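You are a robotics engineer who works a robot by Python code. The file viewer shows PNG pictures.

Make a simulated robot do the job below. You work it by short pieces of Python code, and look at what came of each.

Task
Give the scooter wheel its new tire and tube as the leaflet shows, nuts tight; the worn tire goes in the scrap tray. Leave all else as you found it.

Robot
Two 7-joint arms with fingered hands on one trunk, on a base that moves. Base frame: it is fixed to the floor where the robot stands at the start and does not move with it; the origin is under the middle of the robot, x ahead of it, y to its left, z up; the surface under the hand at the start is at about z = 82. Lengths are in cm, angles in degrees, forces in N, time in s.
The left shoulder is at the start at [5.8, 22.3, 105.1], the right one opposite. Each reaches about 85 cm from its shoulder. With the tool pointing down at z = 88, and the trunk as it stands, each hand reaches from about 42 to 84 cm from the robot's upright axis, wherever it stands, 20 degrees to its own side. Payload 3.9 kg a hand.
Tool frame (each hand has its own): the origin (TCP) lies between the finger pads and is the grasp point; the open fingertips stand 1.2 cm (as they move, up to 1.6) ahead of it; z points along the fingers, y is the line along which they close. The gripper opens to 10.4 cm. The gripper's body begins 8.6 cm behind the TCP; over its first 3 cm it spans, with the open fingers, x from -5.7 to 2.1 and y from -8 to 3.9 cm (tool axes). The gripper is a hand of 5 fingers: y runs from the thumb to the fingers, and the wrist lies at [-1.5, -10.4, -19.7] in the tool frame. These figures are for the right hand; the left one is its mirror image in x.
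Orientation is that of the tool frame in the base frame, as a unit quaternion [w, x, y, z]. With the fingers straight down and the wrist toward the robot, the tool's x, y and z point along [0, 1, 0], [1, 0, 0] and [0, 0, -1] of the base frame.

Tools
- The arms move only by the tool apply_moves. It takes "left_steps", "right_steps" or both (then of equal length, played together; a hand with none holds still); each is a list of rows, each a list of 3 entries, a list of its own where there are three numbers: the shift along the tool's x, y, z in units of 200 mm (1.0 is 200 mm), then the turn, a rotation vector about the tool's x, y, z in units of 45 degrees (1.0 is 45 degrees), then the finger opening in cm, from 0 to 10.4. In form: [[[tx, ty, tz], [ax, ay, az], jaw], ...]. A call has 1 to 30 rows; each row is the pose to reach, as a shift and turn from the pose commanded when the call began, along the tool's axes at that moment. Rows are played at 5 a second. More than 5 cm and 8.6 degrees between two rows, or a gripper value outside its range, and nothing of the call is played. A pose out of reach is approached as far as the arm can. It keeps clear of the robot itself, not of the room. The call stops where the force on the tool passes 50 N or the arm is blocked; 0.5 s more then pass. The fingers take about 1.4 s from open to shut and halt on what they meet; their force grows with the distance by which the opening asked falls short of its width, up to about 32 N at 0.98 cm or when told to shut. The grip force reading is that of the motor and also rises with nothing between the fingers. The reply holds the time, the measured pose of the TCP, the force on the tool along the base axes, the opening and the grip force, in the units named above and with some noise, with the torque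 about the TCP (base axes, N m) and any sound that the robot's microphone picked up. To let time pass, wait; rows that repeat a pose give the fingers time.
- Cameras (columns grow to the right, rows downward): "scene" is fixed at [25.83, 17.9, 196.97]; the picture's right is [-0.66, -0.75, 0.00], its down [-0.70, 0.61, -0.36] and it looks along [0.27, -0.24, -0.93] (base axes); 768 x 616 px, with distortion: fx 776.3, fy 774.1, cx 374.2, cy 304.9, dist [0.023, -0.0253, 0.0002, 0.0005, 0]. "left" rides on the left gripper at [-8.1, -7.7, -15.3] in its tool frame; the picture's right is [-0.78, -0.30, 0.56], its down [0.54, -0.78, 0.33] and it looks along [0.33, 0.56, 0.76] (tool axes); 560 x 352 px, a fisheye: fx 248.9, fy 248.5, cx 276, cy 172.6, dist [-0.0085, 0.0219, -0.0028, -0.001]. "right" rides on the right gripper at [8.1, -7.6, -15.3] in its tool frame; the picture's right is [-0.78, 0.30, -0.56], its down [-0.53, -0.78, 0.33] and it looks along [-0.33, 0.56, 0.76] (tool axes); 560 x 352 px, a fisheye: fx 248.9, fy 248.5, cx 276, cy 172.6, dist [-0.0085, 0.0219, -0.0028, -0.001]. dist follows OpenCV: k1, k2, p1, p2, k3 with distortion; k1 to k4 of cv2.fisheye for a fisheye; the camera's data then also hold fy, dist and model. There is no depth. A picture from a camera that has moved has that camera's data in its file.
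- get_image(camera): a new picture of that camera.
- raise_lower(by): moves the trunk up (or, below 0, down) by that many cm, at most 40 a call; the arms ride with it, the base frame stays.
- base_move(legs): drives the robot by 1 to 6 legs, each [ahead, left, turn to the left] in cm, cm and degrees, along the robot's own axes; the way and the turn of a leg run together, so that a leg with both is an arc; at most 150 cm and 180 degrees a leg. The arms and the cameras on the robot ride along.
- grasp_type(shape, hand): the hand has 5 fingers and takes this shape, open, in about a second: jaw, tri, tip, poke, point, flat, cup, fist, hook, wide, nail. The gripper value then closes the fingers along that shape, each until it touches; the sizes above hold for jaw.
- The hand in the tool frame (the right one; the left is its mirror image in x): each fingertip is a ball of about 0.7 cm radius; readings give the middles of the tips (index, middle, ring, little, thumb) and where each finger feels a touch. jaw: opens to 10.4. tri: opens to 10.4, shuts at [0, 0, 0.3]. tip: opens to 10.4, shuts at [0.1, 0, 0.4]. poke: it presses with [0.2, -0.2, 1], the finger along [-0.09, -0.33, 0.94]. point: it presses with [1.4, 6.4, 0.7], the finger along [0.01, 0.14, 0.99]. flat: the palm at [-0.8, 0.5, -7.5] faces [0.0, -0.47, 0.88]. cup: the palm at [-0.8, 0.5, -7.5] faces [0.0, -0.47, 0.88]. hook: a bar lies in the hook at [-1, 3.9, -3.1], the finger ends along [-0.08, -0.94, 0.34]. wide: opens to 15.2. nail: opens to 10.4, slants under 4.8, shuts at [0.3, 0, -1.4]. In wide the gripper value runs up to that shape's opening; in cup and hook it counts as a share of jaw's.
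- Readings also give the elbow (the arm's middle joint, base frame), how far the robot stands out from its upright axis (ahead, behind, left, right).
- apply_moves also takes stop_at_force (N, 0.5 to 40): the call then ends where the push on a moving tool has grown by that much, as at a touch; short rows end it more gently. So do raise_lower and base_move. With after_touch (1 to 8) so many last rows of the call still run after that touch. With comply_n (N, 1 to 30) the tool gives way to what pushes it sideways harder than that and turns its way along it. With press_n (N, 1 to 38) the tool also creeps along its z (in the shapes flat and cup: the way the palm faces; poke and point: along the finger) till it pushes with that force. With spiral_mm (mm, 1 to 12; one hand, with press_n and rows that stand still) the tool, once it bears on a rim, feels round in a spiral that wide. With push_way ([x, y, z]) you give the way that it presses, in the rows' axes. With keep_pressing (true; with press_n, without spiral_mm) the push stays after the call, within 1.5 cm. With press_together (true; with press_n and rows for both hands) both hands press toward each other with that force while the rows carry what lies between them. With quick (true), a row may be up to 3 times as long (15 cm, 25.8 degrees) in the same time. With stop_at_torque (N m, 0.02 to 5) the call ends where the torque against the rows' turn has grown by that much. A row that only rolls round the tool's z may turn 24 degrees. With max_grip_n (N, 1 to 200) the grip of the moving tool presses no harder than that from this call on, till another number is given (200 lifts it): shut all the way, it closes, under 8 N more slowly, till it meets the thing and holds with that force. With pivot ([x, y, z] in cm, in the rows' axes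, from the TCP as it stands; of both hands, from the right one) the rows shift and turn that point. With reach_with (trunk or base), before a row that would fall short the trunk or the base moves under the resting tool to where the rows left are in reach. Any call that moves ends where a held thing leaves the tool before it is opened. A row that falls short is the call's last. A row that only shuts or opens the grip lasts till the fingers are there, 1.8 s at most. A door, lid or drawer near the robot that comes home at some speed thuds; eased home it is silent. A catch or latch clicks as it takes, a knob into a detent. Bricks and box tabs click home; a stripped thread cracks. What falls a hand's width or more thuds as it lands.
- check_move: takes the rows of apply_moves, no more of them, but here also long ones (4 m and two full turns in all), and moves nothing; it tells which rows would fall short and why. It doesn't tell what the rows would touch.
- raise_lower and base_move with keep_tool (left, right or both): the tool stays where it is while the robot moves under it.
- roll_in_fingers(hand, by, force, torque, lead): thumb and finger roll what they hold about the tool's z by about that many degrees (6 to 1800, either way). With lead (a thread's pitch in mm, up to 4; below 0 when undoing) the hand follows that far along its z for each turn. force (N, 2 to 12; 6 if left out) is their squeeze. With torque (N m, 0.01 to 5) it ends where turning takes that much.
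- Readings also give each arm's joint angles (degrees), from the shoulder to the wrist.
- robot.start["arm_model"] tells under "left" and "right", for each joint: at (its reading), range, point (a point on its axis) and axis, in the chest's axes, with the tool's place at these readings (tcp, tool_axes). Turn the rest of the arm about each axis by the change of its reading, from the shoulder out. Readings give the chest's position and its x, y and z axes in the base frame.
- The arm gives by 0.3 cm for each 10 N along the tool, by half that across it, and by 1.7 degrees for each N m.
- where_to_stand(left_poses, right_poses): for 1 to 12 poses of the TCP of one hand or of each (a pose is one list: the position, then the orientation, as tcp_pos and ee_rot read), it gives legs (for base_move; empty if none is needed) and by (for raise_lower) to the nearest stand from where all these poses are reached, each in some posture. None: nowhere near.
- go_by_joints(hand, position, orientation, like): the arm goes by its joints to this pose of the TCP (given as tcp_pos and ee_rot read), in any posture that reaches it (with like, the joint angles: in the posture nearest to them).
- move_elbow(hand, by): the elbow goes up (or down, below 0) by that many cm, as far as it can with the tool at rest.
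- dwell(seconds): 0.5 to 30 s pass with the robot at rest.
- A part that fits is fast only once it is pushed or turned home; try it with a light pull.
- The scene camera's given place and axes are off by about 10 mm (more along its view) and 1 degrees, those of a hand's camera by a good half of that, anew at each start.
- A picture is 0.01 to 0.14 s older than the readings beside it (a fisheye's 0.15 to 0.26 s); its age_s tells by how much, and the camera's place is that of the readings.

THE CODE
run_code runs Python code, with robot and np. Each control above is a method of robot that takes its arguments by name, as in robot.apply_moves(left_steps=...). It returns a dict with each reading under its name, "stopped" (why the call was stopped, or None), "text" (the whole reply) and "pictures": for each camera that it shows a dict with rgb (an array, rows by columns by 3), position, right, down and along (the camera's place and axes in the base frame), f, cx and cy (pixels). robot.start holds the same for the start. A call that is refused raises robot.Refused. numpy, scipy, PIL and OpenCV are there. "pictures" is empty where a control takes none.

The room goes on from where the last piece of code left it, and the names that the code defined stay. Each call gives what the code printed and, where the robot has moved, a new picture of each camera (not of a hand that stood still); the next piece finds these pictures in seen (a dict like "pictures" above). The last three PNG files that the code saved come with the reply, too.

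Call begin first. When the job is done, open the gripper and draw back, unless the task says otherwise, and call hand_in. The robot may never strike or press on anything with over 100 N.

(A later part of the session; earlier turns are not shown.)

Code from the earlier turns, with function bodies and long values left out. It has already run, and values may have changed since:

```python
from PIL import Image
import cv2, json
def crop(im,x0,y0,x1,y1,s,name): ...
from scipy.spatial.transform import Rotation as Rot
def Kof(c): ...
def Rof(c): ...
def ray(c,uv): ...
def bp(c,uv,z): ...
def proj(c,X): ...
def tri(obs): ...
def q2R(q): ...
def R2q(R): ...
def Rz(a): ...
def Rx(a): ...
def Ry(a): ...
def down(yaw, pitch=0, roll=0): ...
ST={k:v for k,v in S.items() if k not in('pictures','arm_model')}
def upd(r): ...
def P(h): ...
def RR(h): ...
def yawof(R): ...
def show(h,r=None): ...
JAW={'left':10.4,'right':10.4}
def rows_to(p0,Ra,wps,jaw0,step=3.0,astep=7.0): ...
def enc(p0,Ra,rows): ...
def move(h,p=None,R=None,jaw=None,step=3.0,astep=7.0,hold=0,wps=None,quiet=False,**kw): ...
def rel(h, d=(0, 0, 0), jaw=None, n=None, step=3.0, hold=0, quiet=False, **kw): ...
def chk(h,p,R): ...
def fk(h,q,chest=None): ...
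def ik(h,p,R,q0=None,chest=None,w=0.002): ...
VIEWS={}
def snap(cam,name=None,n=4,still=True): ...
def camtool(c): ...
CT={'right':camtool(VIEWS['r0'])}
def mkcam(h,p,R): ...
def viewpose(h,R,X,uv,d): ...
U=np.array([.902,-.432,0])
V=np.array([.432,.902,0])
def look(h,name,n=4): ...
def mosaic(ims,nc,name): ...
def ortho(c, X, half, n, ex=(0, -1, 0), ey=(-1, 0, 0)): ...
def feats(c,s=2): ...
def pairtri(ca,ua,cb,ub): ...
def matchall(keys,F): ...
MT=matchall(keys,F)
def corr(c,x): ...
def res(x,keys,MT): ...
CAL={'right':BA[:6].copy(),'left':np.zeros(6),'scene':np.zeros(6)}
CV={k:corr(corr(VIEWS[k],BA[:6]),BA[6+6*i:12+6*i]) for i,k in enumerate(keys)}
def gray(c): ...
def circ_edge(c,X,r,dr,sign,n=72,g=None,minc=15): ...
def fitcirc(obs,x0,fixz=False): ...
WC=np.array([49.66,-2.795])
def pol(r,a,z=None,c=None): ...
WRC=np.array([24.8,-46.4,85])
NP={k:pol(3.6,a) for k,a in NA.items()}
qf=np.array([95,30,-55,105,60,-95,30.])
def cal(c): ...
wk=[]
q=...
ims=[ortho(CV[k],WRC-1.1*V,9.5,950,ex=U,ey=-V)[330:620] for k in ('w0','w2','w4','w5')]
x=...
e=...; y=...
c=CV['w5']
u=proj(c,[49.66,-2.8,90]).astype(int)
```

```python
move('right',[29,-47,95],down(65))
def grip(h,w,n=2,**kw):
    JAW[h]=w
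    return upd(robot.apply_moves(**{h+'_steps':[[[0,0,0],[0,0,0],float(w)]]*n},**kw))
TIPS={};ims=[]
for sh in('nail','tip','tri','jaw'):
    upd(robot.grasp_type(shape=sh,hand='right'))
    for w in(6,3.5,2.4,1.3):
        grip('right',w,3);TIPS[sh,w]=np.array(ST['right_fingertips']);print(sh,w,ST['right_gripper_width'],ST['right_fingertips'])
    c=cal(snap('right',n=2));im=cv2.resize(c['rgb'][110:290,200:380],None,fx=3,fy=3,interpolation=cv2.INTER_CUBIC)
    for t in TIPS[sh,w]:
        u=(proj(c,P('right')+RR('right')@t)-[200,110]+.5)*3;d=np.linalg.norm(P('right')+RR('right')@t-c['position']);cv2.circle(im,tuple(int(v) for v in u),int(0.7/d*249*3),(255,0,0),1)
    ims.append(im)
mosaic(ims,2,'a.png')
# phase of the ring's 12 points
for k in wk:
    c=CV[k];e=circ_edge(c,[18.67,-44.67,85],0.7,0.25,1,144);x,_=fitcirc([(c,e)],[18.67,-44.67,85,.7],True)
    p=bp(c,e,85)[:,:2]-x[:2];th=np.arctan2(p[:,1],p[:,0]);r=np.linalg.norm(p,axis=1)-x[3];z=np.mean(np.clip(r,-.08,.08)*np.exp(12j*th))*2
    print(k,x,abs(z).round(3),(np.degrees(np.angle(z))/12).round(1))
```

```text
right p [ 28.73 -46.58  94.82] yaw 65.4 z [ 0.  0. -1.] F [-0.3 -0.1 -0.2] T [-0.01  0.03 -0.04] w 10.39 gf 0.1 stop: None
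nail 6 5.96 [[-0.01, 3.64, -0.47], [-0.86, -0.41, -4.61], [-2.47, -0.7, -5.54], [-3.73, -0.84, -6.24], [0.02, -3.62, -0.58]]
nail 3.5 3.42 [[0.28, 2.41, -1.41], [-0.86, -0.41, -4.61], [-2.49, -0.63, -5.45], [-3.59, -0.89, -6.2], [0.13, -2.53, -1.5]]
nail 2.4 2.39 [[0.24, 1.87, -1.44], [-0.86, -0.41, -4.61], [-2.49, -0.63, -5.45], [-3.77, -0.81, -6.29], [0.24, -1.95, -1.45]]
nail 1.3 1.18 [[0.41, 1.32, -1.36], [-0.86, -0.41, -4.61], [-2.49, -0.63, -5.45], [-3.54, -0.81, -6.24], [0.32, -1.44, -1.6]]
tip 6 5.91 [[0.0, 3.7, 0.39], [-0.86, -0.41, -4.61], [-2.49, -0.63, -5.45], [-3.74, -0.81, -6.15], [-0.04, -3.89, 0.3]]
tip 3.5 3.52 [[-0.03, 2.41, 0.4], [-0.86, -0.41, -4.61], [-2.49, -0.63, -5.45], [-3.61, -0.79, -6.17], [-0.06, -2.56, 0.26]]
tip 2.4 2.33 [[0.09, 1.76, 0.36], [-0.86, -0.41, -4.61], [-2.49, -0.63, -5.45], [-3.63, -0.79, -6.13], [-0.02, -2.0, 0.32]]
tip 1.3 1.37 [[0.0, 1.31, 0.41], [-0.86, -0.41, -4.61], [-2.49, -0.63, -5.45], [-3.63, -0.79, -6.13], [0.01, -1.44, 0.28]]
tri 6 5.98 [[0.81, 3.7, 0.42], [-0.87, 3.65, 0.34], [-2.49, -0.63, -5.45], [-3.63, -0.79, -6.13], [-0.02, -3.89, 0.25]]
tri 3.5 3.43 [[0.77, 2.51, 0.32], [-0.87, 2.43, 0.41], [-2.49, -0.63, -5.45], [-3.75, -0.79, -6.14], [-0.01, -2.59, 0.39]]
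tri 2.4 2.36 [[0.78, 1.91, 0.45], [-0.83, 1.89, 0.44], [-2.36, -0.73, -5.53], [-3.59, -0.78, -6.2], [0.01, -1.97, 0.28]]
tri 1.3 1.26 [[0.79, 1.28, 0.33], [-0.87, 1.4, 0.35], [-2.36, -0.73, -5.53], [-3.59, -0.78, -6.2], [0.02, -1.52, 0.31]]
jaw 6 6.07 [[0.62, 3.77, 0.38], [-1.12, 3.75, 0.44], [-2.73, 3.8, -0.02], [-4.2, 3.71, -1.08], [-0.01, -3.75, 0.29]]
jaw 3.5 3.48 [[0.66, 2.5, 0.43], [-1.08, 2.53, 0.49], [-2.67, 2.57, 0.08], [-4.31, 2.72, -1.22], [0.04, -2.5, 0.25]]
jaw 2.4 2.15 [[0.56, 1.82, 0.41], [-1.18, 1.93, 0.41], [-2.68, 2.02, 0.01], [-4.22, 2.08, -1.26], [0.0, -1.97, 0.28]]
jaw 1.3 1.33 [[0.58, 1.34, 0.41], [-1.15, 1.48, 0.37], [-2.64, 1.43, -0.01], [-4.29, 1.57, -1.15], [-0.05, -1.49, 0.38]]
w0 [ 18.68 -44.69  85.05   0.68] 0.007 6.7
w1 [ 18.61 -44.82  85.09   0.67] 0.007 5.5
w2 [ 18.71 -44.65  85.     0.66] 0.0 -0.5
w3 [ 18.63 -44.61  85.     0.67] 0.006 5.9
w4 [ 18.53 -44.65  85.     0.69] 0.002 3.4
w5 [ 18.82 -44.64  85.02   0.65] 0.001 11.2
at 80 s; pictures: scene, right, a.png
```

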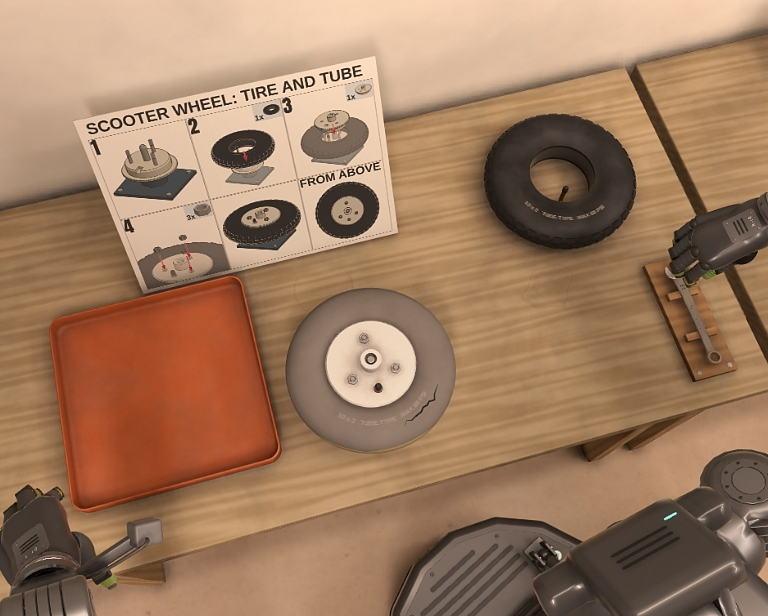

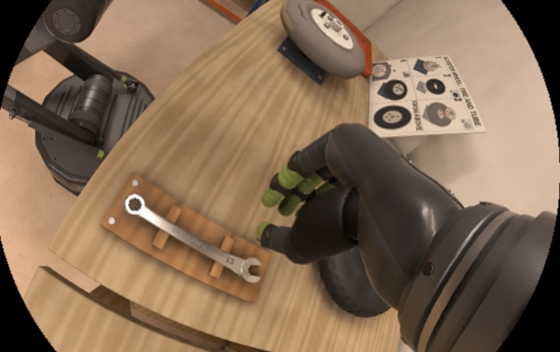

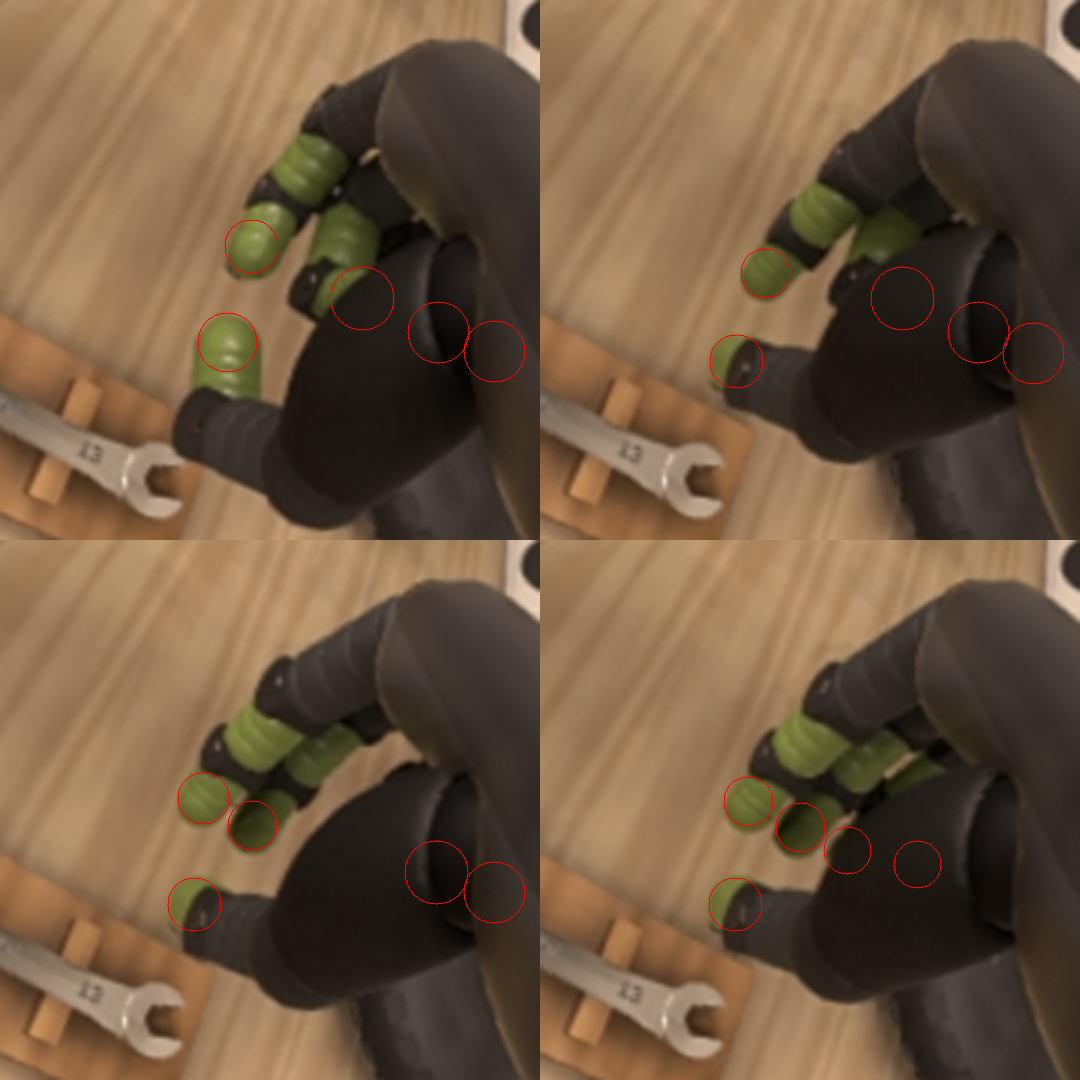

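```python
XS=[]
for a,b,ua,ub in MT:
    X,e,s_,t_=pairtri(CV[a],ua,CV[b],ub);base=np.linalg.norm(CV[a]['position']-CV[b]['position'])
    ok=(e<0.06)&(base/s_>0.25);XS.append(X[ok])
XS=np.concatenate(XS);r=np.linalg.norm(XS[:,:2]-WC,axis=1)
for lo in np.arange(6.5,12.5,0.5):
    m=(r>lo)&(r<lo+.5)&(XS[:,2]>88)
    if m.sum(): print(lo,m.sum(),np.percentile(XS[m,2],[25,50,75]))
m=(r>14)&(XS[:,2]<83)&(XS@U<66);print('table',m.sum(),np.percentile(XS[m,2],[25,50,75]))
m=(XS@U>66)&(XS[:,2]>84);A=np.c_[XS[m,2],XS[m]@V,np.ones(m.sum())];print('leaflet',np.linalg.lstsq(A,XS[m]@U,rcond=None)[0],XS[m,2].max(),(XS[m]@V).min(),(XS[m]@V).max())
# overlay of torus guess on side views
ims=[]
for k in('w5','w0'):
    c=CV[k];u=proj(c,[49.66,-2.8,90]).astype(int);x0,y0=u[0]-60,max(0,u[1]-55);im=cv2.resize(c['rgb'][y0:y0+110,x0:x0+120],None,fx=5,fy=5,interpolation=cv2.INTER_CUBIC)
    for rr,z,col in((12.2,89.5,(255,0,0)),(6.35,92.25,(0,255,0)),(8.5,92.0,(0,0,255))):
        for a in range(0,360,4):
            v=(proj(c,pol(rr,a,z))-[x0,y0]+.5)*5;cv2.circle(im,(int(v[0]),int(v[1])),1,col,-1)
    ims.append(im)
mosaic(ims,2,'a.png')
y=np.array([49.66,-2.8,89.5,12.2])
for it in range(2):
    y,e=fitcirc([(CV[k],circ_edge(CV[k],y[:3],y[3],0.6,1)) for k in('r0','c1','c5','c6')],y,True);print(y,e)
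```

```text
8.0 125 [92.26 92.29 92.32]
8.5 511 [92.25 92.29 92.32]
9.0 4 [92.37 93.22 96.94]
9.5 121 [92.09 92.15 92.22]
10.0 75 [92.08 92.12 92.18]
12.0 1 [91.13 91.13 91.13]
table 79 [81.89 81.98 82.09]
leaflet [ 0.58 -0.01 21.71] 108.76917008228097 8.969647616866318 50.86587549521644
[49.84 -2.79 89.49 12.56] 0.054698227675249456
[49.87 -2.62 89.49 12.67] 0.06901259318658592
at 80 s; pictures: a.png
```

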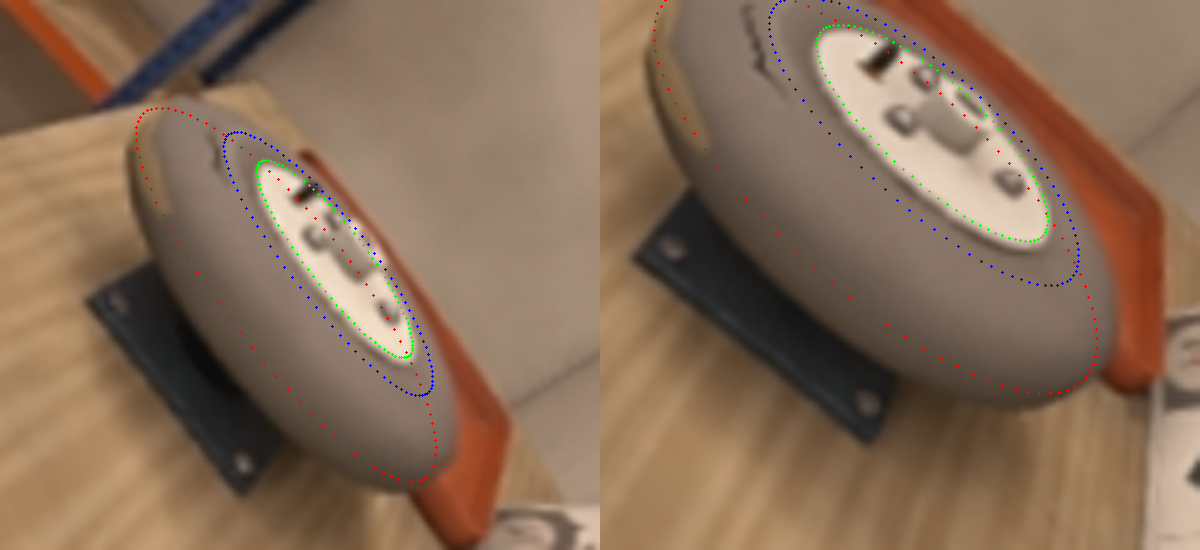

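```python
def goto(h,p,R,tol=0.05,it=3,step=3.0,astep=7.0,quiet=False,**kw):
    p=np.array(p,float)
    r=move(h,p,R,step=step,astep=astep,hold=1,quiet=True,**kw)
    for i in range(it):
        if r['stopped']: break
        upd(robot.dwell(seconds=0.5))
        if np.linalg.norm(P(h)-p)<tol and np.degrees(Rot.from_matrix(R.T@RR(h)).magnitude())<0.3: break
        r=move(h,p,R,hold=1,quiet=True,**kw)
    ST['stopped']=r['stopped']
    if not quiet: show(h)
    return r
upd(robot.grasp_type(shape='tri',hand='right'));grip('right',2.8)
WR_RING=np.array([18.67,-44.68]);WR_HD=-25.5
pg=pol(8.2,WR_HD,85.0,WR_RING)
goto('right',pg+[0,0,2.2],down(WR_HD+90))
c=CV['wg']=cal(look('right','wg'));print(ST['right_joint angles'],pg)
e=circ_edge(c,[18.67,-44.67,85],1.03,0.3,-1,72);print(fitcirc([(c,e)],[18.67,-44.67,85,1.03],True))
im=ortho(c,pol(7,WR_HD,84.87,WR_RING),9.5,950,ex=U,ey=-V)[300:650].copy();im[175,:]=255;im[:,475+60]=255
Image.fromarray(im).save('a.png')
```

```text
right p [ 26.13 -48.14  87.05] yaw 64.5 z [ 0.    0.01 -1.  ] F [-0.2  1.3 -0.4] T [-0.01 -0.01 -0.01] w 2.46 gf 0.3 stop: None
[71.6, 118.2, -72.5, 108.9, 137.7, -70.8, -82.9] [ 26.07 -48.21  85.  ]
(array([ 18.63, -44.67,  85.  ,   1.  ]), np.float64(0.009589057924884403))
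at 88 s; pictures: scene, right, a.png
```

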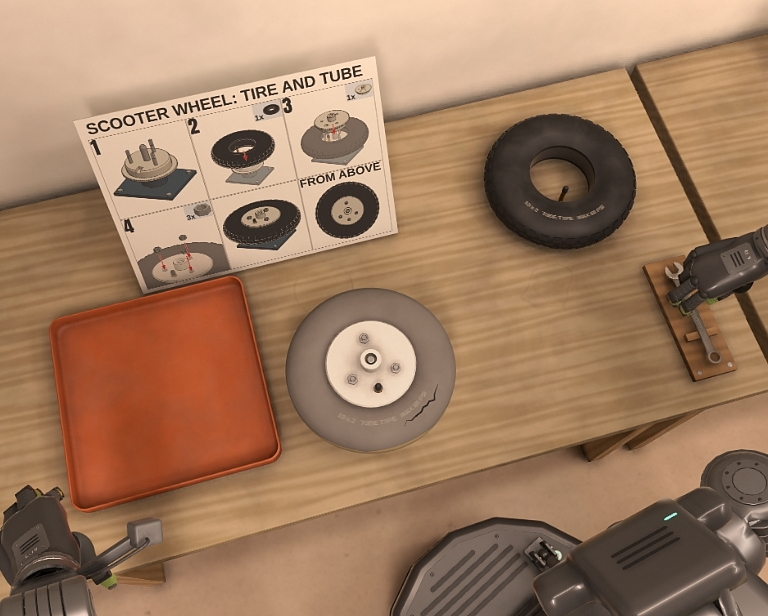

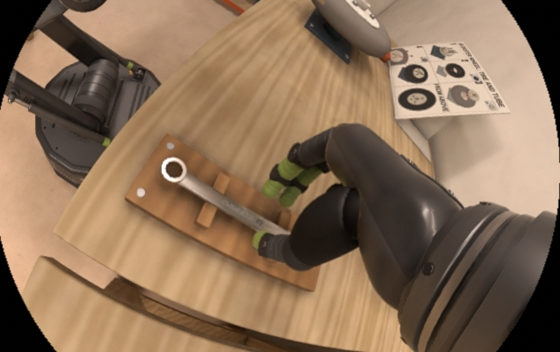

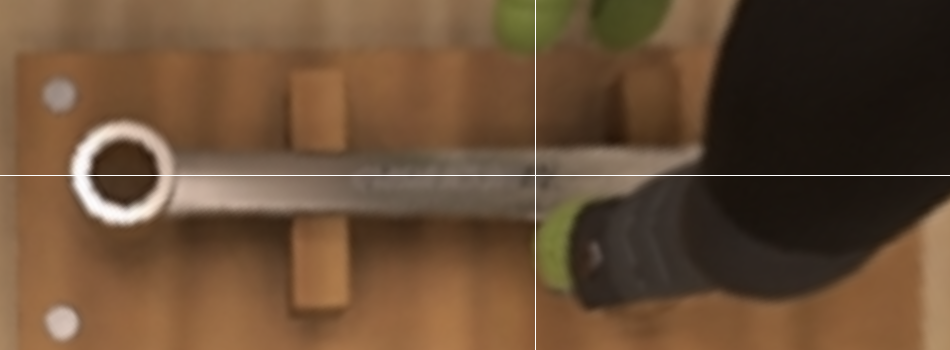

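```python
r=move('right',pg,down(WR_HD+90),step=0.5,hold=2,stop_at_force=4)
for i in range(2):
    upd(robot.dwell(seconds=0.5));show('right')
print(ST['right_fingertips'])
```

```text
right p [ 26.01 -48.14  85.11] yaw 64.3 z [ 0. -0. -1.] F [0.  0.4 0.5] T [-0.03 -0.03  0.  ] w 2.46 gf 0.1 stop: None
right p [ 26.01 -48.14  85.12] yaw 64.3 z [ 0. -0. -1.] F [ 0.3 -0.7 -0.3] T [-0.03  0.01 -0.02] w 2.46 gf 0.1 stop: None
right p [ 26.   -48.14  85.12] yaw 64.3 z [ 0. -0. -1.] F [ 0.3 -0.4  0.2] T [ 0.    0.   -0.04] w 2.46 gf 0.2 stop: None
[[0.76, 2.05, 0.35], [-0.95, 2.16, 0.34], [-2.49, -0.7, -5.53], [-3.76, -0.91, -6.24], [0.05, -2.2, 0.27]]
at 91 s; pictures: scene, right
```

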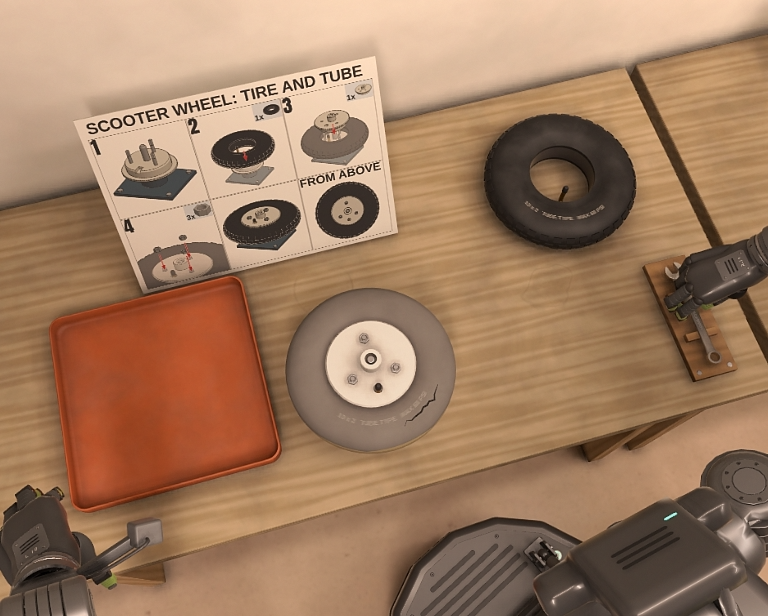

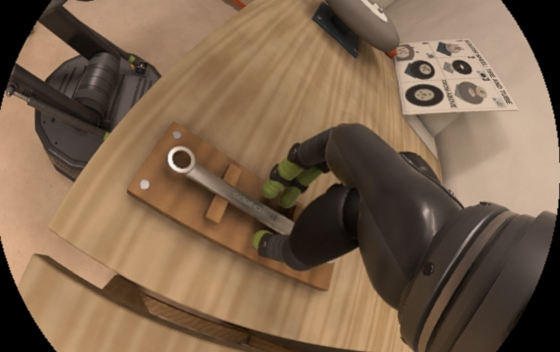

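```python
for i in range(3):
    d=np.array([26.05,-48.2,84.92])-P('right')
    if np.linalg.norm(d)<0.07: break
    rel('right',d*0.8,hold=3)
grip('right',0,4);show('right');print(ST['text'][ST['text'].find('right_tcp'):ST['text'].find('right_joint')])
WR_PICK=(P('right'),RR('right'))
c=CV['wg2']=cal(look('right','wg2'))
e=circ_edge(c,[18.67,-44.67,85],1.03,0.4,-1,72);x,_=fitcirc([(c,e)],[18.67,-44.67,85,1.03],True);print(x,RR('right').T@(x[:3]-P('right')))
rel('right',[0,0,3],step=0.6,hold=2)
c=CV['wg3']=cal(look('right','wg3'));show('right')
mosaic([cv2.resize(VIEWS[k]['rgb'][130:270,150:330],None,fx=3.5,fy=3.5,interpolation=cv2.INTER_CUBIC) for k in('wg2','wg3')],2,'a.png')
```

```text
right p [ 26.   -48.31  84.91] yaw 64.3 z [ 0. -0. -1.] F [ 0.4 -0.3  0.2] T [0.01 0.   0.01] w 2.46 gf 0.1 stop: None
right p [ 26.06 -48.05  85.  ] yaw 64.3 z [ 0. -0. -1.] F [ 0.   0.4 -0.4] T [-0.04  0.02  0.02] w 2.46 gf 0.0 stop: None
right p [ 26.09 -48.33  84.91] yaw 64.3 z [ 0. -0. -1.] F [-0.2  0.6 -0.8] T [ 0.01 -0.02 -0.01] w 2.46 gf 0.1 stop: None
right p [ 26.09 -48.33  84.88] yaw 64.3 z [ 0. -0. -1.] F [ 0.6 -0.6 -0.8] T [0.02 0.   0.  ] w 0.49 gf 31.8 stop: None
right_tcp_pos: [26.09, -48.33, 84.88]
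right_ee_rot: [0.001, 0.222, 0.975, -0.002]
right_wrist_force: [0.6, -0.6, -0.8]
right_mean force: [-0.01, 0.16, 0.06]
right_wrist_torque: [0.02, 0.0, 0.0]
right_gripper_width: 0.49
right_gripper_force: 31.8
right_shape: tri
right_fingertips: [[0.98, 1.07, 0.42], [-0.94, 1.24, 0.33], [-2.49, -0.67, -6.31], [-3.66, -0.8, -6.91], [-0.08, -1.03, 0.31]]
right_touch: [[1.04, 0.7, 0.38], [-0.99, 0.9, 0.33], -, -, [0.05, -0.54, 0.28]]

[ 18.87 -44.7   85.     0.98] [ 8.09  0.16 -0.13]
right p [ 25.93 -48.4   87.75] yaw 64.3 z [ 0. -0. -1.] F [ 0.4  0.6 -1.2] T [ 0.   -0.01 -0.02] w 0.51 gf 32.0 stop: None
right p [ 25.94 -48.39  87.73] yaw 64.3 z [ 0. -0. -1.] F [-0.4  0.2  0. ] T [0.02 0.03 0.02] w 0.51 gf 32.0 stop: None
at 98 s; pictures: scene, right, a.png
```

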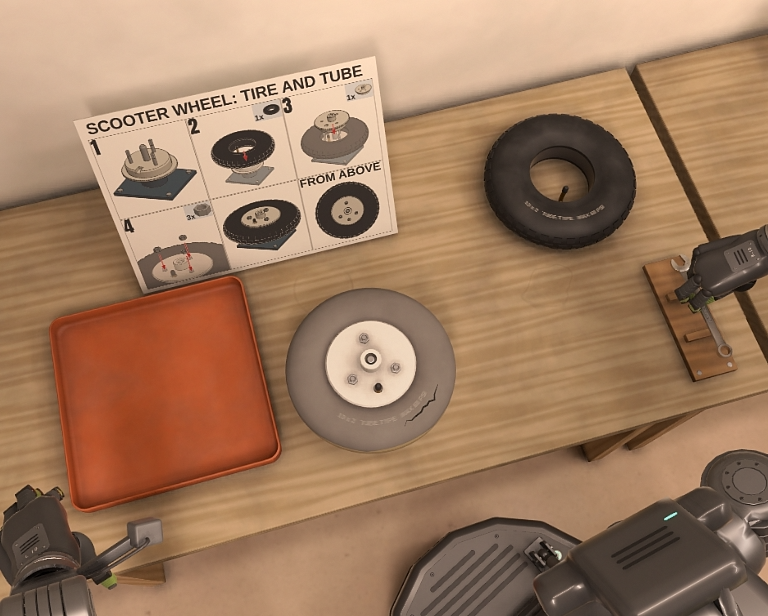

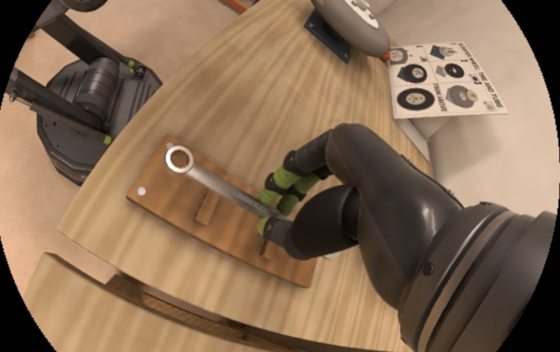

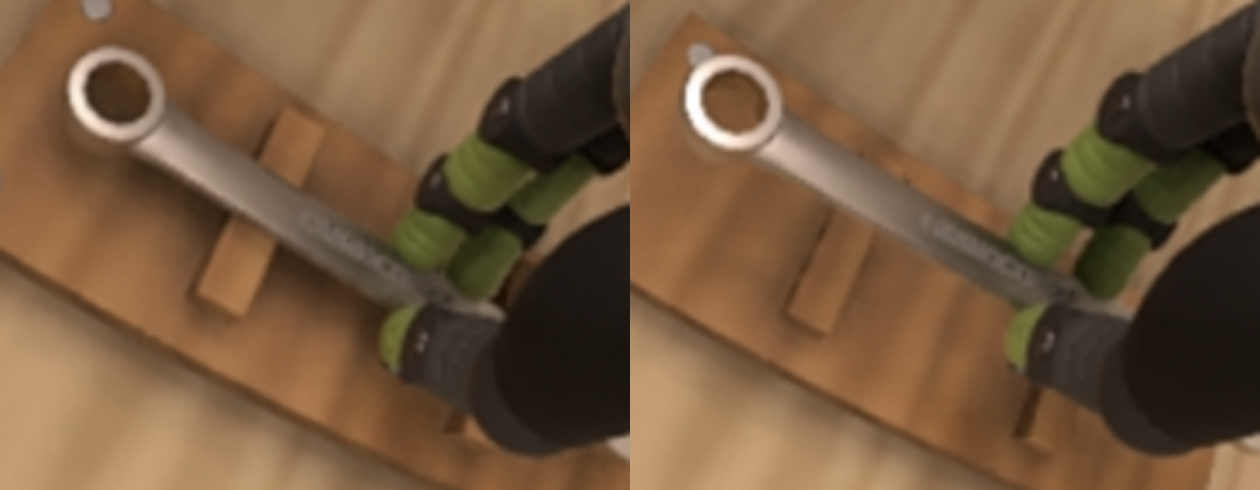

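```python
def toolcam(c):
    # camera in the tool frame (calibrated), with this picture
    t,M=CT[c['cam']];d=dict(c);d['position']=t;d['right'],d['down'],d['along']=M.T;return corr(d,CAL[c['cam']])
FL=np.diag([1,-1,-1.])
def flipcam(d):
    d=dict(d)
    for k in('position','right','down','along'): d[k]=FL@d[k]
    return d
def ringfit(name,x0,sign=None):
    c=flipcam(toolcam(VIEWS[name]));x=np.r_[FL@np.array(x0),1.0];out=[]
    for sg in((1,-1) if sign is None else (sign,)):
        y=x.copy()
        for dr in(0.3,0.2,0.15):
            e=circ_edge(c,y[:3],y[3],dr,sg,72,minc=8);y,er=fitcirc([(c,e)],y,True)
        out.append((FL@y[:3],round(y[3],3),round(er,3),len(e)))
    return out
print(ringfit('wg2',[8.1,.1,-.13],-1),ringfit('wg3',[8.1,.1,-.13],-1))
RG=ringfit('wg3',[8.1,.1,-.13],-1)[0][0]
def wpose(nut,hd,zring,tilt=0):
    # TCP pose that puts the middle of the ring's top at (nut, zring), handle heading hd
    ya=np.degrees(np.arctan2(RG[1]-0.1,RG[0]))
    R=down(hd+90+ya)@Ry(-tilt);return np.r_[nut[:2],zring]-R@RG,R
move('right',[28,-46,99],down(60))
p,R=wpose(NP['A'],-55,99.5);move('right',p,R)
p,R=wpose(NP['A'],-55,96);goto('right',p,R,tol=0.15,step=1)
c=CV['a0']=cal(look('right','a0'));print(ST['right_joint angles'])
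def wheelfit(c,hub=True,rim=True):
    o={}
    if hub:
        x=np.r_[WC,94.08,.82]
        for dr in(.35,.2): x,e=fitcirc([(c,circ_edge(c,x[:3],x[3],dr,1,36))],x,True)
        o['hub']=(x[:2]-WC,round(x[3],3),round(e,3))
    if rim:
        x=np.r_[WC,92.11,6.37]
        for dr in(.4,.25): x,e=fitcirc([(c,circ_edge(c,x[:3],x[3],dr,-1,72))],x,True)
        o['rim']=(x[:2]-WC,round(x[3],3),round(e,3))
    return o
print(wheelfit(c))
def zoom(c,X,half=45,s=8,marks=()):
    u=proj(c,X);x0,y0=int(u[0])-half,int(u[1])-half
    M=np.array([[1/s,0,x0],[0,1/s,y0]],float)
    im=np.clip(cv2.warpAffine(c['rgbf'],M,(2*half*s,2*half*s),flags=cv2.INTER_CUBIC|cv2.WARP_INVERSE_MAP),0,255).astype(np.uint8)
    for pts,col in marks:
        for v in (proj(c,np.array(pts).reshape(-1,3))-[x0,y0])*s: cv2.circle(im,(int(round(v[0])),int(round(v[1]))),1,col,-1)
    return im
def circ(X,r,R=np.eye(3),n=36):
    t=np.arange(n)*2*np.pi/n;return np.array(X)+(np.c_[np.cos(t),np.sin(t),0*t]*r)@R.T
def hexa(xy,z,a0,r=0.75):
    v=[pol(r,a0+60*i,z,xy) for i in range(7)];return np.array([v[i]+(v[i+1]-v[i])*t for i in range(6) for t in np.arange(0,1,.2)])
def ringw(): return P('right')+RR('right')@RG
Image.fromarray(zoom(c,np.r_[NP['A'],94],50,8,[(hexa(NP['A'],92.93,-25),(255,0,0)),(circ(ringw(),1.0,RR('right')),(0,255,0))])).save('a.png')
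```

```text
[(array([ 8.2 ,  0.03, -0.13]), np.float64(0.993), np.float64(0.007), 72)] [(array([ 8.33, -0.29, -0.13]), np.float64(0.991), np.float64(0.007), 72)]
right p [ 28.02 -45.86  99.05] yaw 60.0 z [-0. -0. -1.] F [ 0.6 -1.3 -0.9] T [0.01 0.03 0.02] w 0.51 gf 32.0 stop: None
right p [ 43.65 -27.78  99.29] yaw 45.4 z [-0. -0. -1.] F [0.6 0.  0.9] T [ 0.02 -0.01  0.  ] w 0.0 gf 19.5 stop: stopped in row 10 (right hand): the held thing left the tool; the commanded pose is now the measured one
right p [ 57.62 -11.3   95.9 ] yaw 32.4 z [-0.  0. -1.] F [-0.6  0.2  0.8] T [-0.01  0.01  0.02] w 0.0 gf 31.9 stop: None
[83.2, 30.5, -45.9, 96.1, 63.3, -91.3, 19.1]
{'hub': (array([ 0.02, -0.12]), np.float64(0.826), np.float64(0.004)), 'rim': (array([-0.  , -0.14]), np.float64(6.34), np.float64(0.01))}
at 112 s; pictures: scene, right, a.png
```

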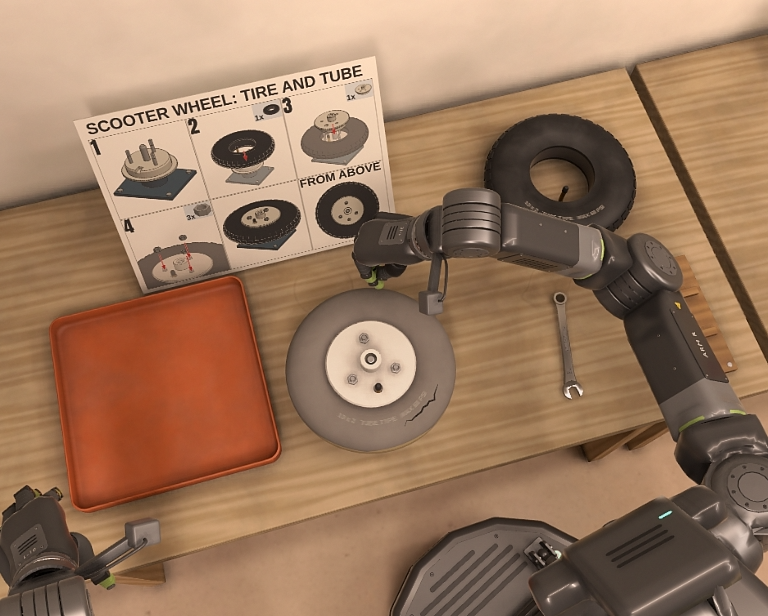

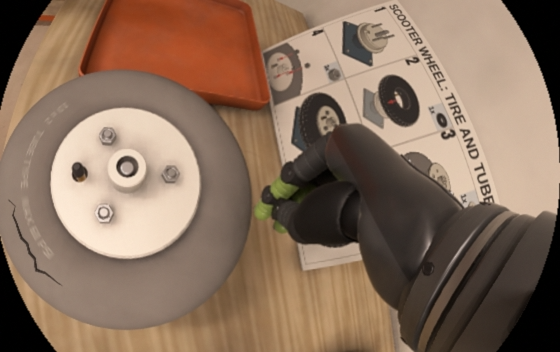

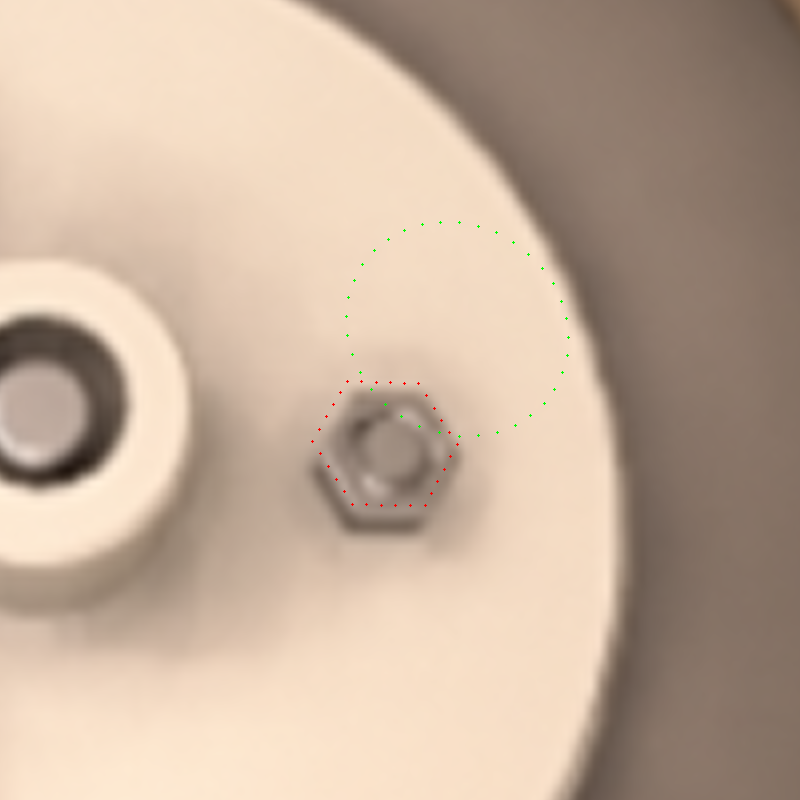

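```python
s1=VIEWS['s1']=snap('scene')
# scene camera correction from known points
pts=[(np.r_[WC,94.08],(371,358.5)),(np.r_[NP['A'],93.3],(363.8,337.7)),(np.r_[NP['C'],93.3],(395.6,366.8)),(np.r_[NP['B'],93.3],(352.4,378.7)),(np.r_[WR_RING,85],(714.5,356.6))]
for X,uv in pts: print(bp(s1,uv,X[2])-X)
a=bp(s1,(560,298),82.7);b=bp(s1,(572.5,391),82.7);print(a,b,np.degrees(np.arctan2(*(b-a)[1::-1])))
rel('right',[0,0,5])
upd(robot.grasp_type(shape='nail',hand='right'));grip('right',2.6)
mid=(a+b)/2
R=down(57)
for i,(uv,d) in enumerate([((150,220),27),((180,150),29)]):
    p=viewpose('right',R,mid,uv,d);print(p,ik('right',p,R))
    if i==0: move('right',np.r_[p[:2],100],R)
    move('right',p,R);CV['f%d'%i]=cal(look('right','f%d'%i))
mosaic([ortho(CV[k],np.r_[mid[:2],82.75],10,600) for k in('f0','f1')],2,'a.png');print(mid)
```

```text
[0.17 0.34 0.  ]
[0.06 0.45 0.  ]
[0.14 0.48 0.  ]
[0.17 0.45 0.  ]
[-0.34  1.39  0.  ]
[ 40.42 -33.76  82.7 ] [ 28.64 -24.26  82.7 ] 141.09331617489534
right p [ 57.67 -11.28 100.77] yaw 32.4 z [-0.  0. -1.] F [ 0.6 -0.2 -0.7] T [-0.01  0.03 -0.03] w 0.0 gf 31.8 stop: None
[ 42.51 -31.31  93.98] (array([  47.67,   53.78,    0.64,  112.45,   91.08, -104.95,  -19.53]), 0.001818089182817716)
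right p [ 42.41 -31.41 100.16] yaw 56.9 z [-0.  0. -1.] F [ 0.6 -0.6  0. ] T [-0.03 -0.06  0.01] w 2.67 gf 0.0 stop: None
right p [ 42.45 -31.14  93.86] yaw 56.8 z [ 0. -0. -1.] F [-0.8 -1.  -0.5] T [ 0.    0.03 -0.01] w 2.67 gf 0.0 stop: None
[ 38.88 -39.02  93.06] (array([  26.56,   66.03,   18.1 ,  109.46,  100.78, -100.44,  -31.8 ]), 0.0014719262269404856)
right p [ 39.04 -38.99  93.25] yaw 57.4 z [ 0.    0.01 -1.  ] F [-0.3 -1.   0.4] T [ 0.   -0.05  0.03] w 2.67 gf 0.0 stop: None
[ 34.53 -29.01  82.7 ]
at 123 s; pictures: scene, right, a.png
```

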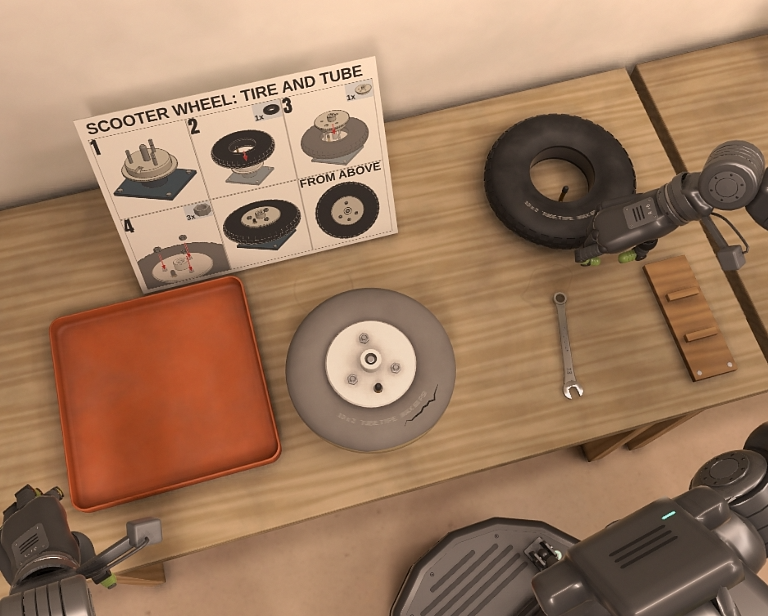

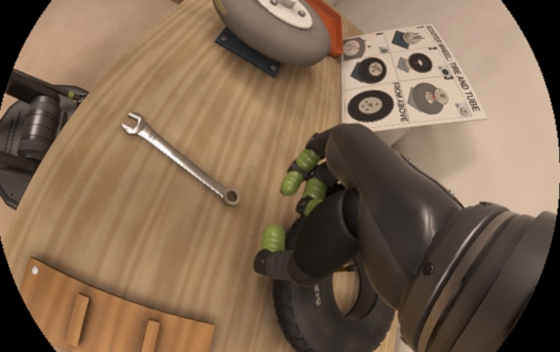

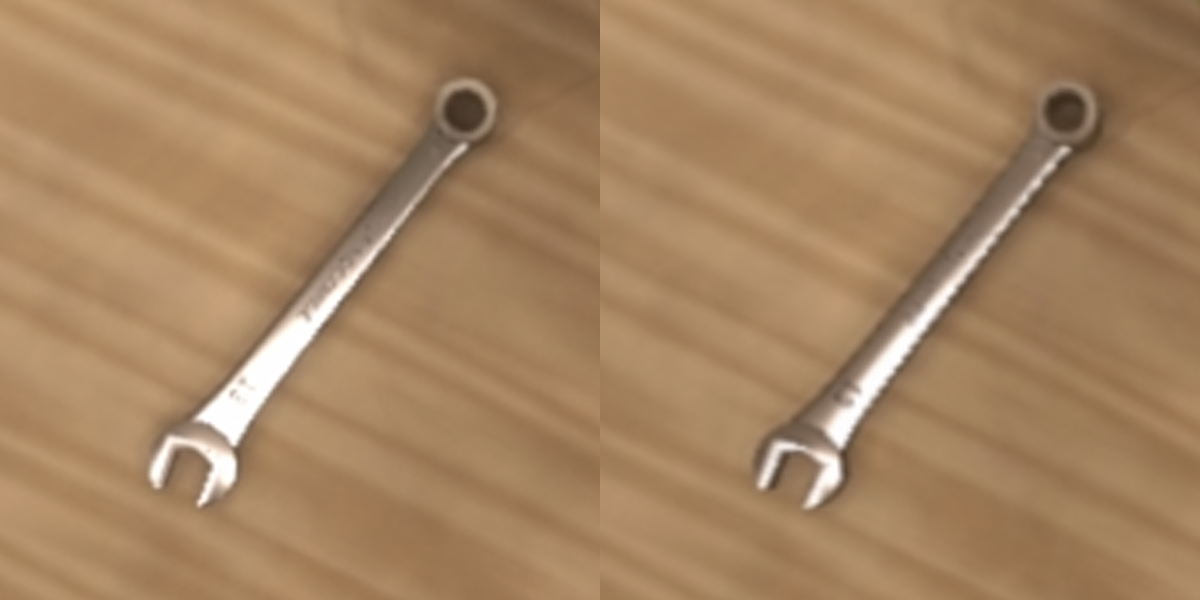

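```python
FR=np.array([40.93,-34.54]);FH=142.6
pc=pol(8.3,FH,82,FR);print(pc)
def ikpath(h,wps,q=None,verbose=True):
    q=np.array(ST[h+'_joint angles']) if q is None else q;worst=0
    rows=rows_to(wps[0][0],wps[0][1],[(w[0],w[1],0) for w in wps[1:]],0,5,10)
    for i,(p,R,_) in enumerate([(wps[0][0],wps[0][1],0)]+rows):
        q,e=ik(h,p,R,q);worst=max(worst,e)
        if verbose and (i%3==0 or i==len(rows)): print(p,round(yawof(R)),q.round(),round(e,2))
    return q,worst
pr=pol(6.4,WR_HD,84.2,WR_RING);print(pr)
up=np.array([0,0,5.])
ikpath('right',[(pc,down(52.6)),(pc+up,down(52.6)),(pc+up+[3,-5,0],down(-30)),(pr+up*.6,down(-115.5)),(pr,down(-115.5))]);print()
ikpath('right',[(pc+up,down(52.6)),(pc+up,down(-30)),(pc+up,down(-127.4)),(pc,down(-127.4))]);
```

```text
[ 34.34 -29.5   82.  ]
[ 24.45 -47.44  84.2 ]
[ 34.34 -29.5   82.  ] 53 [ 29. 103. -35. 133. 105. -36. -26.] 0.0
[ 35.   -30.61  87.  ] 34 [ 31. 113. -30. 137.  99. -32.   2.] 0.0
[ 36.   -32.28  87.  ] 7 [ 32. 110. -29. 143.  68. -45.  52.] 0.0
[ 37.   -33.94  87.  ] -21 [ 12. 104.  -4. 143.  61. -70.  83.] 0.45
[ 34.47 -37.37  87.04] -49 [  3. 109.   3. 143.  65. -83. 110.] 0.9
[ 30.18 -41.69  87.11] -78 [ 12. 108.  -6. 143.  71. -97. 130.] 0.54
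[ 25.88 -46.    87.18] -106 [ 23. 114. -21. 140.  81. -99. 149.] 0.0
[ 24.45 -47.44  84.2 ] -115 [ 21. 113. -28. 137.  80. -98. 156.] 0.0

[ 34.34 -29.5   87.  ] 53 [ 34. 106. -30. 133. 114. -42. -27.] 0.0
[ 34.34 -29.5   87.  ] 25 [ 31. 113. -29. 143.  82. -35.  27.] 0.0
[ 34.34 -29.5   87.  ] -2 [ 11. 121.  -9. 143.  70. -42.  70.] 2.52
[ 34.34 -29.5   87.  ] -30 [ -6. 146.   4. 143.  73. -45. 114.] 3.12
[ 34.34 -29.5   87.  ] -59 [-17. 146.  21. 143.  83. -70. 144.] 1.16
[ 34.34 -29.5   87.  ] -88 [-25. 146.  29. 136.  98. -82. 164.] 0.0
[ 34.34 -29.5   87.  ] -118 [-27. 146.  27. 124. 116. -85. 171.] 1.62
[ 34.34 -29.5   82.  ] -127 [-34. 146.  22. 118. 119. -79. 171.] 3.48
at 123 s; pictures: none, as the robot has not moved
```

```python
pm=np.array([42,-26.5,85.5])
ikpath('right',[(pc+[0,0,3.5],down(52.6)),(pm,down(52.6)),(pm,down(-30)),(pm,down(-100)),(pr+[0,0,2],down(-115.5))])
R=down(52.6);pn=pc-R@np.array([0.27,-0.04,0]);grip('right',2.3)
move('right',np.r_[pn[:2],90],R)
goto('right',np.r_[pn[:2],83.2],R,tol=0.12,step=1.5)
c=CV['f2']=cal(look('right','f2'));print(ST['right_fingertips'],ST['right_joint angles'])
ax=np.array([pol(d,FH,82.6,FR) for d in np.arange(0,15,.5)])
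Image.fromarray(zoom(c,np.r_[pc[:2],83],80,5,[(ax,(255,0,0)),(circ(np.r_[pc[:2],82.6],0.3),(0,255,0))])).save('a.png')
```

```text
[ 34.34 -29.5   85.5 ] 53 [ 32. 106. -31. 133. 112. -40. -27.] 0.0
[ 42.  -26.5  85.5] 43 [ 47.  76. -32. 126.  85. -65.  -0.] 0.0
[ 42.  -26.5  85.5] 16 [ 48.  74. -32. 134.  63. -74.  38.] 0.0
[ 42.  -26.5  85.5] -12 [ 53.  63. -37. 139.  48. -99.  67.] 0.0
[ 42.  -26.5  85.5] -39 [  77.   59.  -64.  136.   49. -114.  101.] 0.0
[ 42.  -26.5  85.5] -65 [ 106.   52.  -98.  129.   68. -114.  137.] 0.0
[ 42.  -26.5  85.5] -91 [ 115.   44. -108.  119.   85. -114.  162.] 0.0
[ 36.15 -33.48  85.73] -105 [ 123.   58. -117.  127.   89. -114.  170.] 0.0
[ 27.37 -43.95  86.08] -113 [ 149.   77. -146.  133.   83. -114.  163.] 3.18
[ 24.45 -47.44  86.2 ] -115 [ 145.   81. -146.  129.   78. -114.  160.] 6.89
right p [ 34.7  -29.58  89.88] yaw 52.6 z [ 0. -0. -1.] F [-0.4  0.5 -0.5] T [0. 0. 0.] w 2.33 gf 0.1 stop: None
right p [ 34.62 -29.68  83.17] yaw 52.6 z [ 0. -0. -1.] F [ 0.5 -0.1  0.3] T [ 0.03 -0.02  0.04] w 2.33 gf 0.1 stop: None
[[0.16, 1.89, -1.28], [-0.88, -0.45, -4.74], [-2.52, -0.65, -5.55], [-3.53, -0.83, -6.2], [0.21, -2.04, -1.5]] [28.2, 104.4, -31.7, 133.0, 107.7, -36.8, -26.0]
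at 129 s; pictures: scene, right, a.png
```

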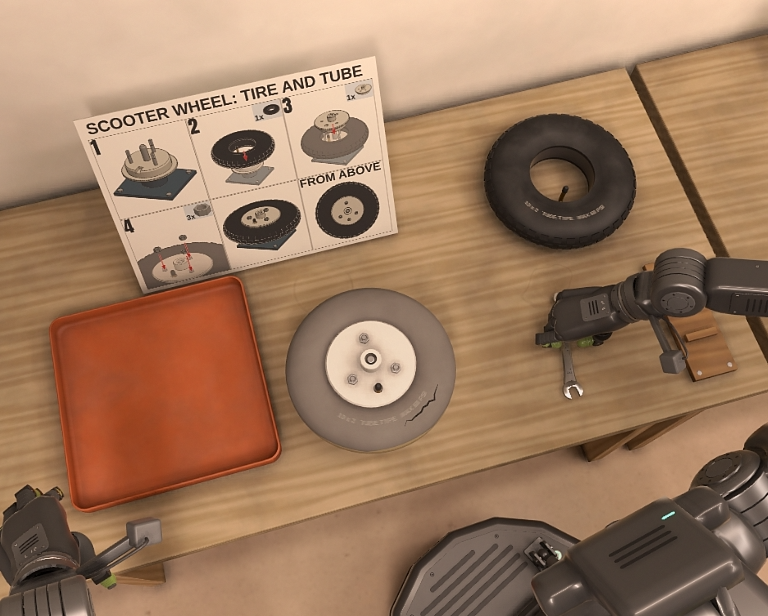

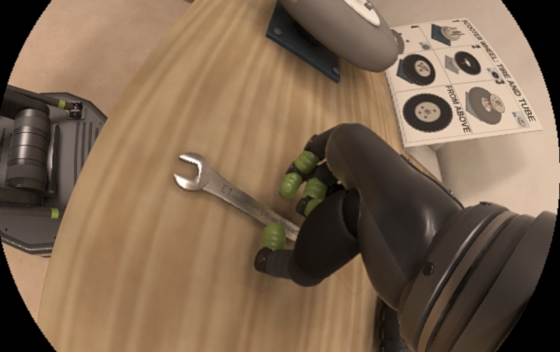

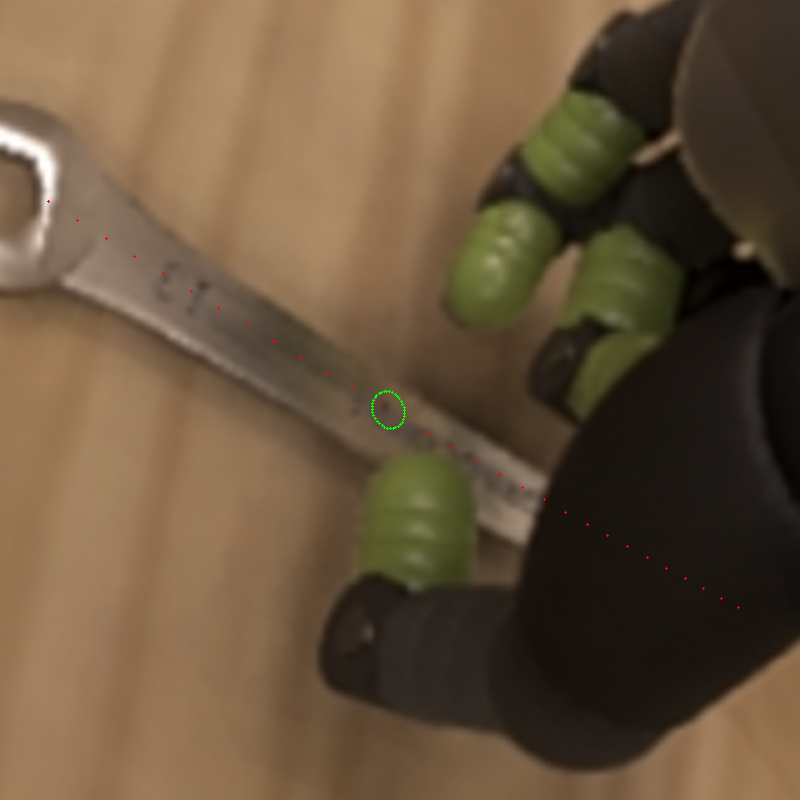

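```python
def chkpath(h,wps):
    p0,Ra=P(h),RR(h);rows=rows_to(p0,Ra,[(w[0],w[1],JAW[h]) for w in wps],JAW[h],8,16)
    t=robot.check_move(**{h+'_steps':enc(p0,Ra,rows)})['text'];return len(rows),t
a3=lambda *x:np.array(x,float)
print(chkpath('right',[(a3(35,-30,85.5),down(52.6)),(a3(40,-30,85.5),down(20)),(a3(40,-31,85.5),down(-30)),(a3(34,-40,86.5),down(-75)),(pr+[0,0,2],down(-115.5)),(pr-[0,0,1],down(-115.5))]))
print(chkpath('right',[(a3(35,-30,85.5),down(52.6)),(a3(34,-41,86.5),down(30)),(a3(30,-48,86.5),down(-30)),(a3(26,-48,86.5),down(-75)),(pr+[0,0,2],down(-115.5)),(pr-[0,0,1],down(-115.5))]))
```

```text
(15, 'every row is in reach\nright fingertips at the last pose, as now bent (base frame): [[23.8, -49.1, 84.5], [23.8, -46.6, 87.8], [22.5, -45.6, 88.6], [21.5, -45.1, 89.3], [25.5, -45.6, 84.6]]')
(14, 'right hand would fall short: row 9, 10, 11 (row 9: joint 4 at its end (1 is at the shoulder); short by 0.5 cm and 4.0 degrees; another posture of the arm reaches the last pose; with reach_with the robot looks for a place from which the rows are in reach)\nright fingertips at the last pose, as now bent (base frame): [[23.8, -49.1, 84.5], [23.8, -46.6, 87.8], [22.5, -45.6, 88.6], [21.5, -45.1, 89.3], [25.5, -45.6, 84.6]]')
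at 129 s; pictures: scene
```

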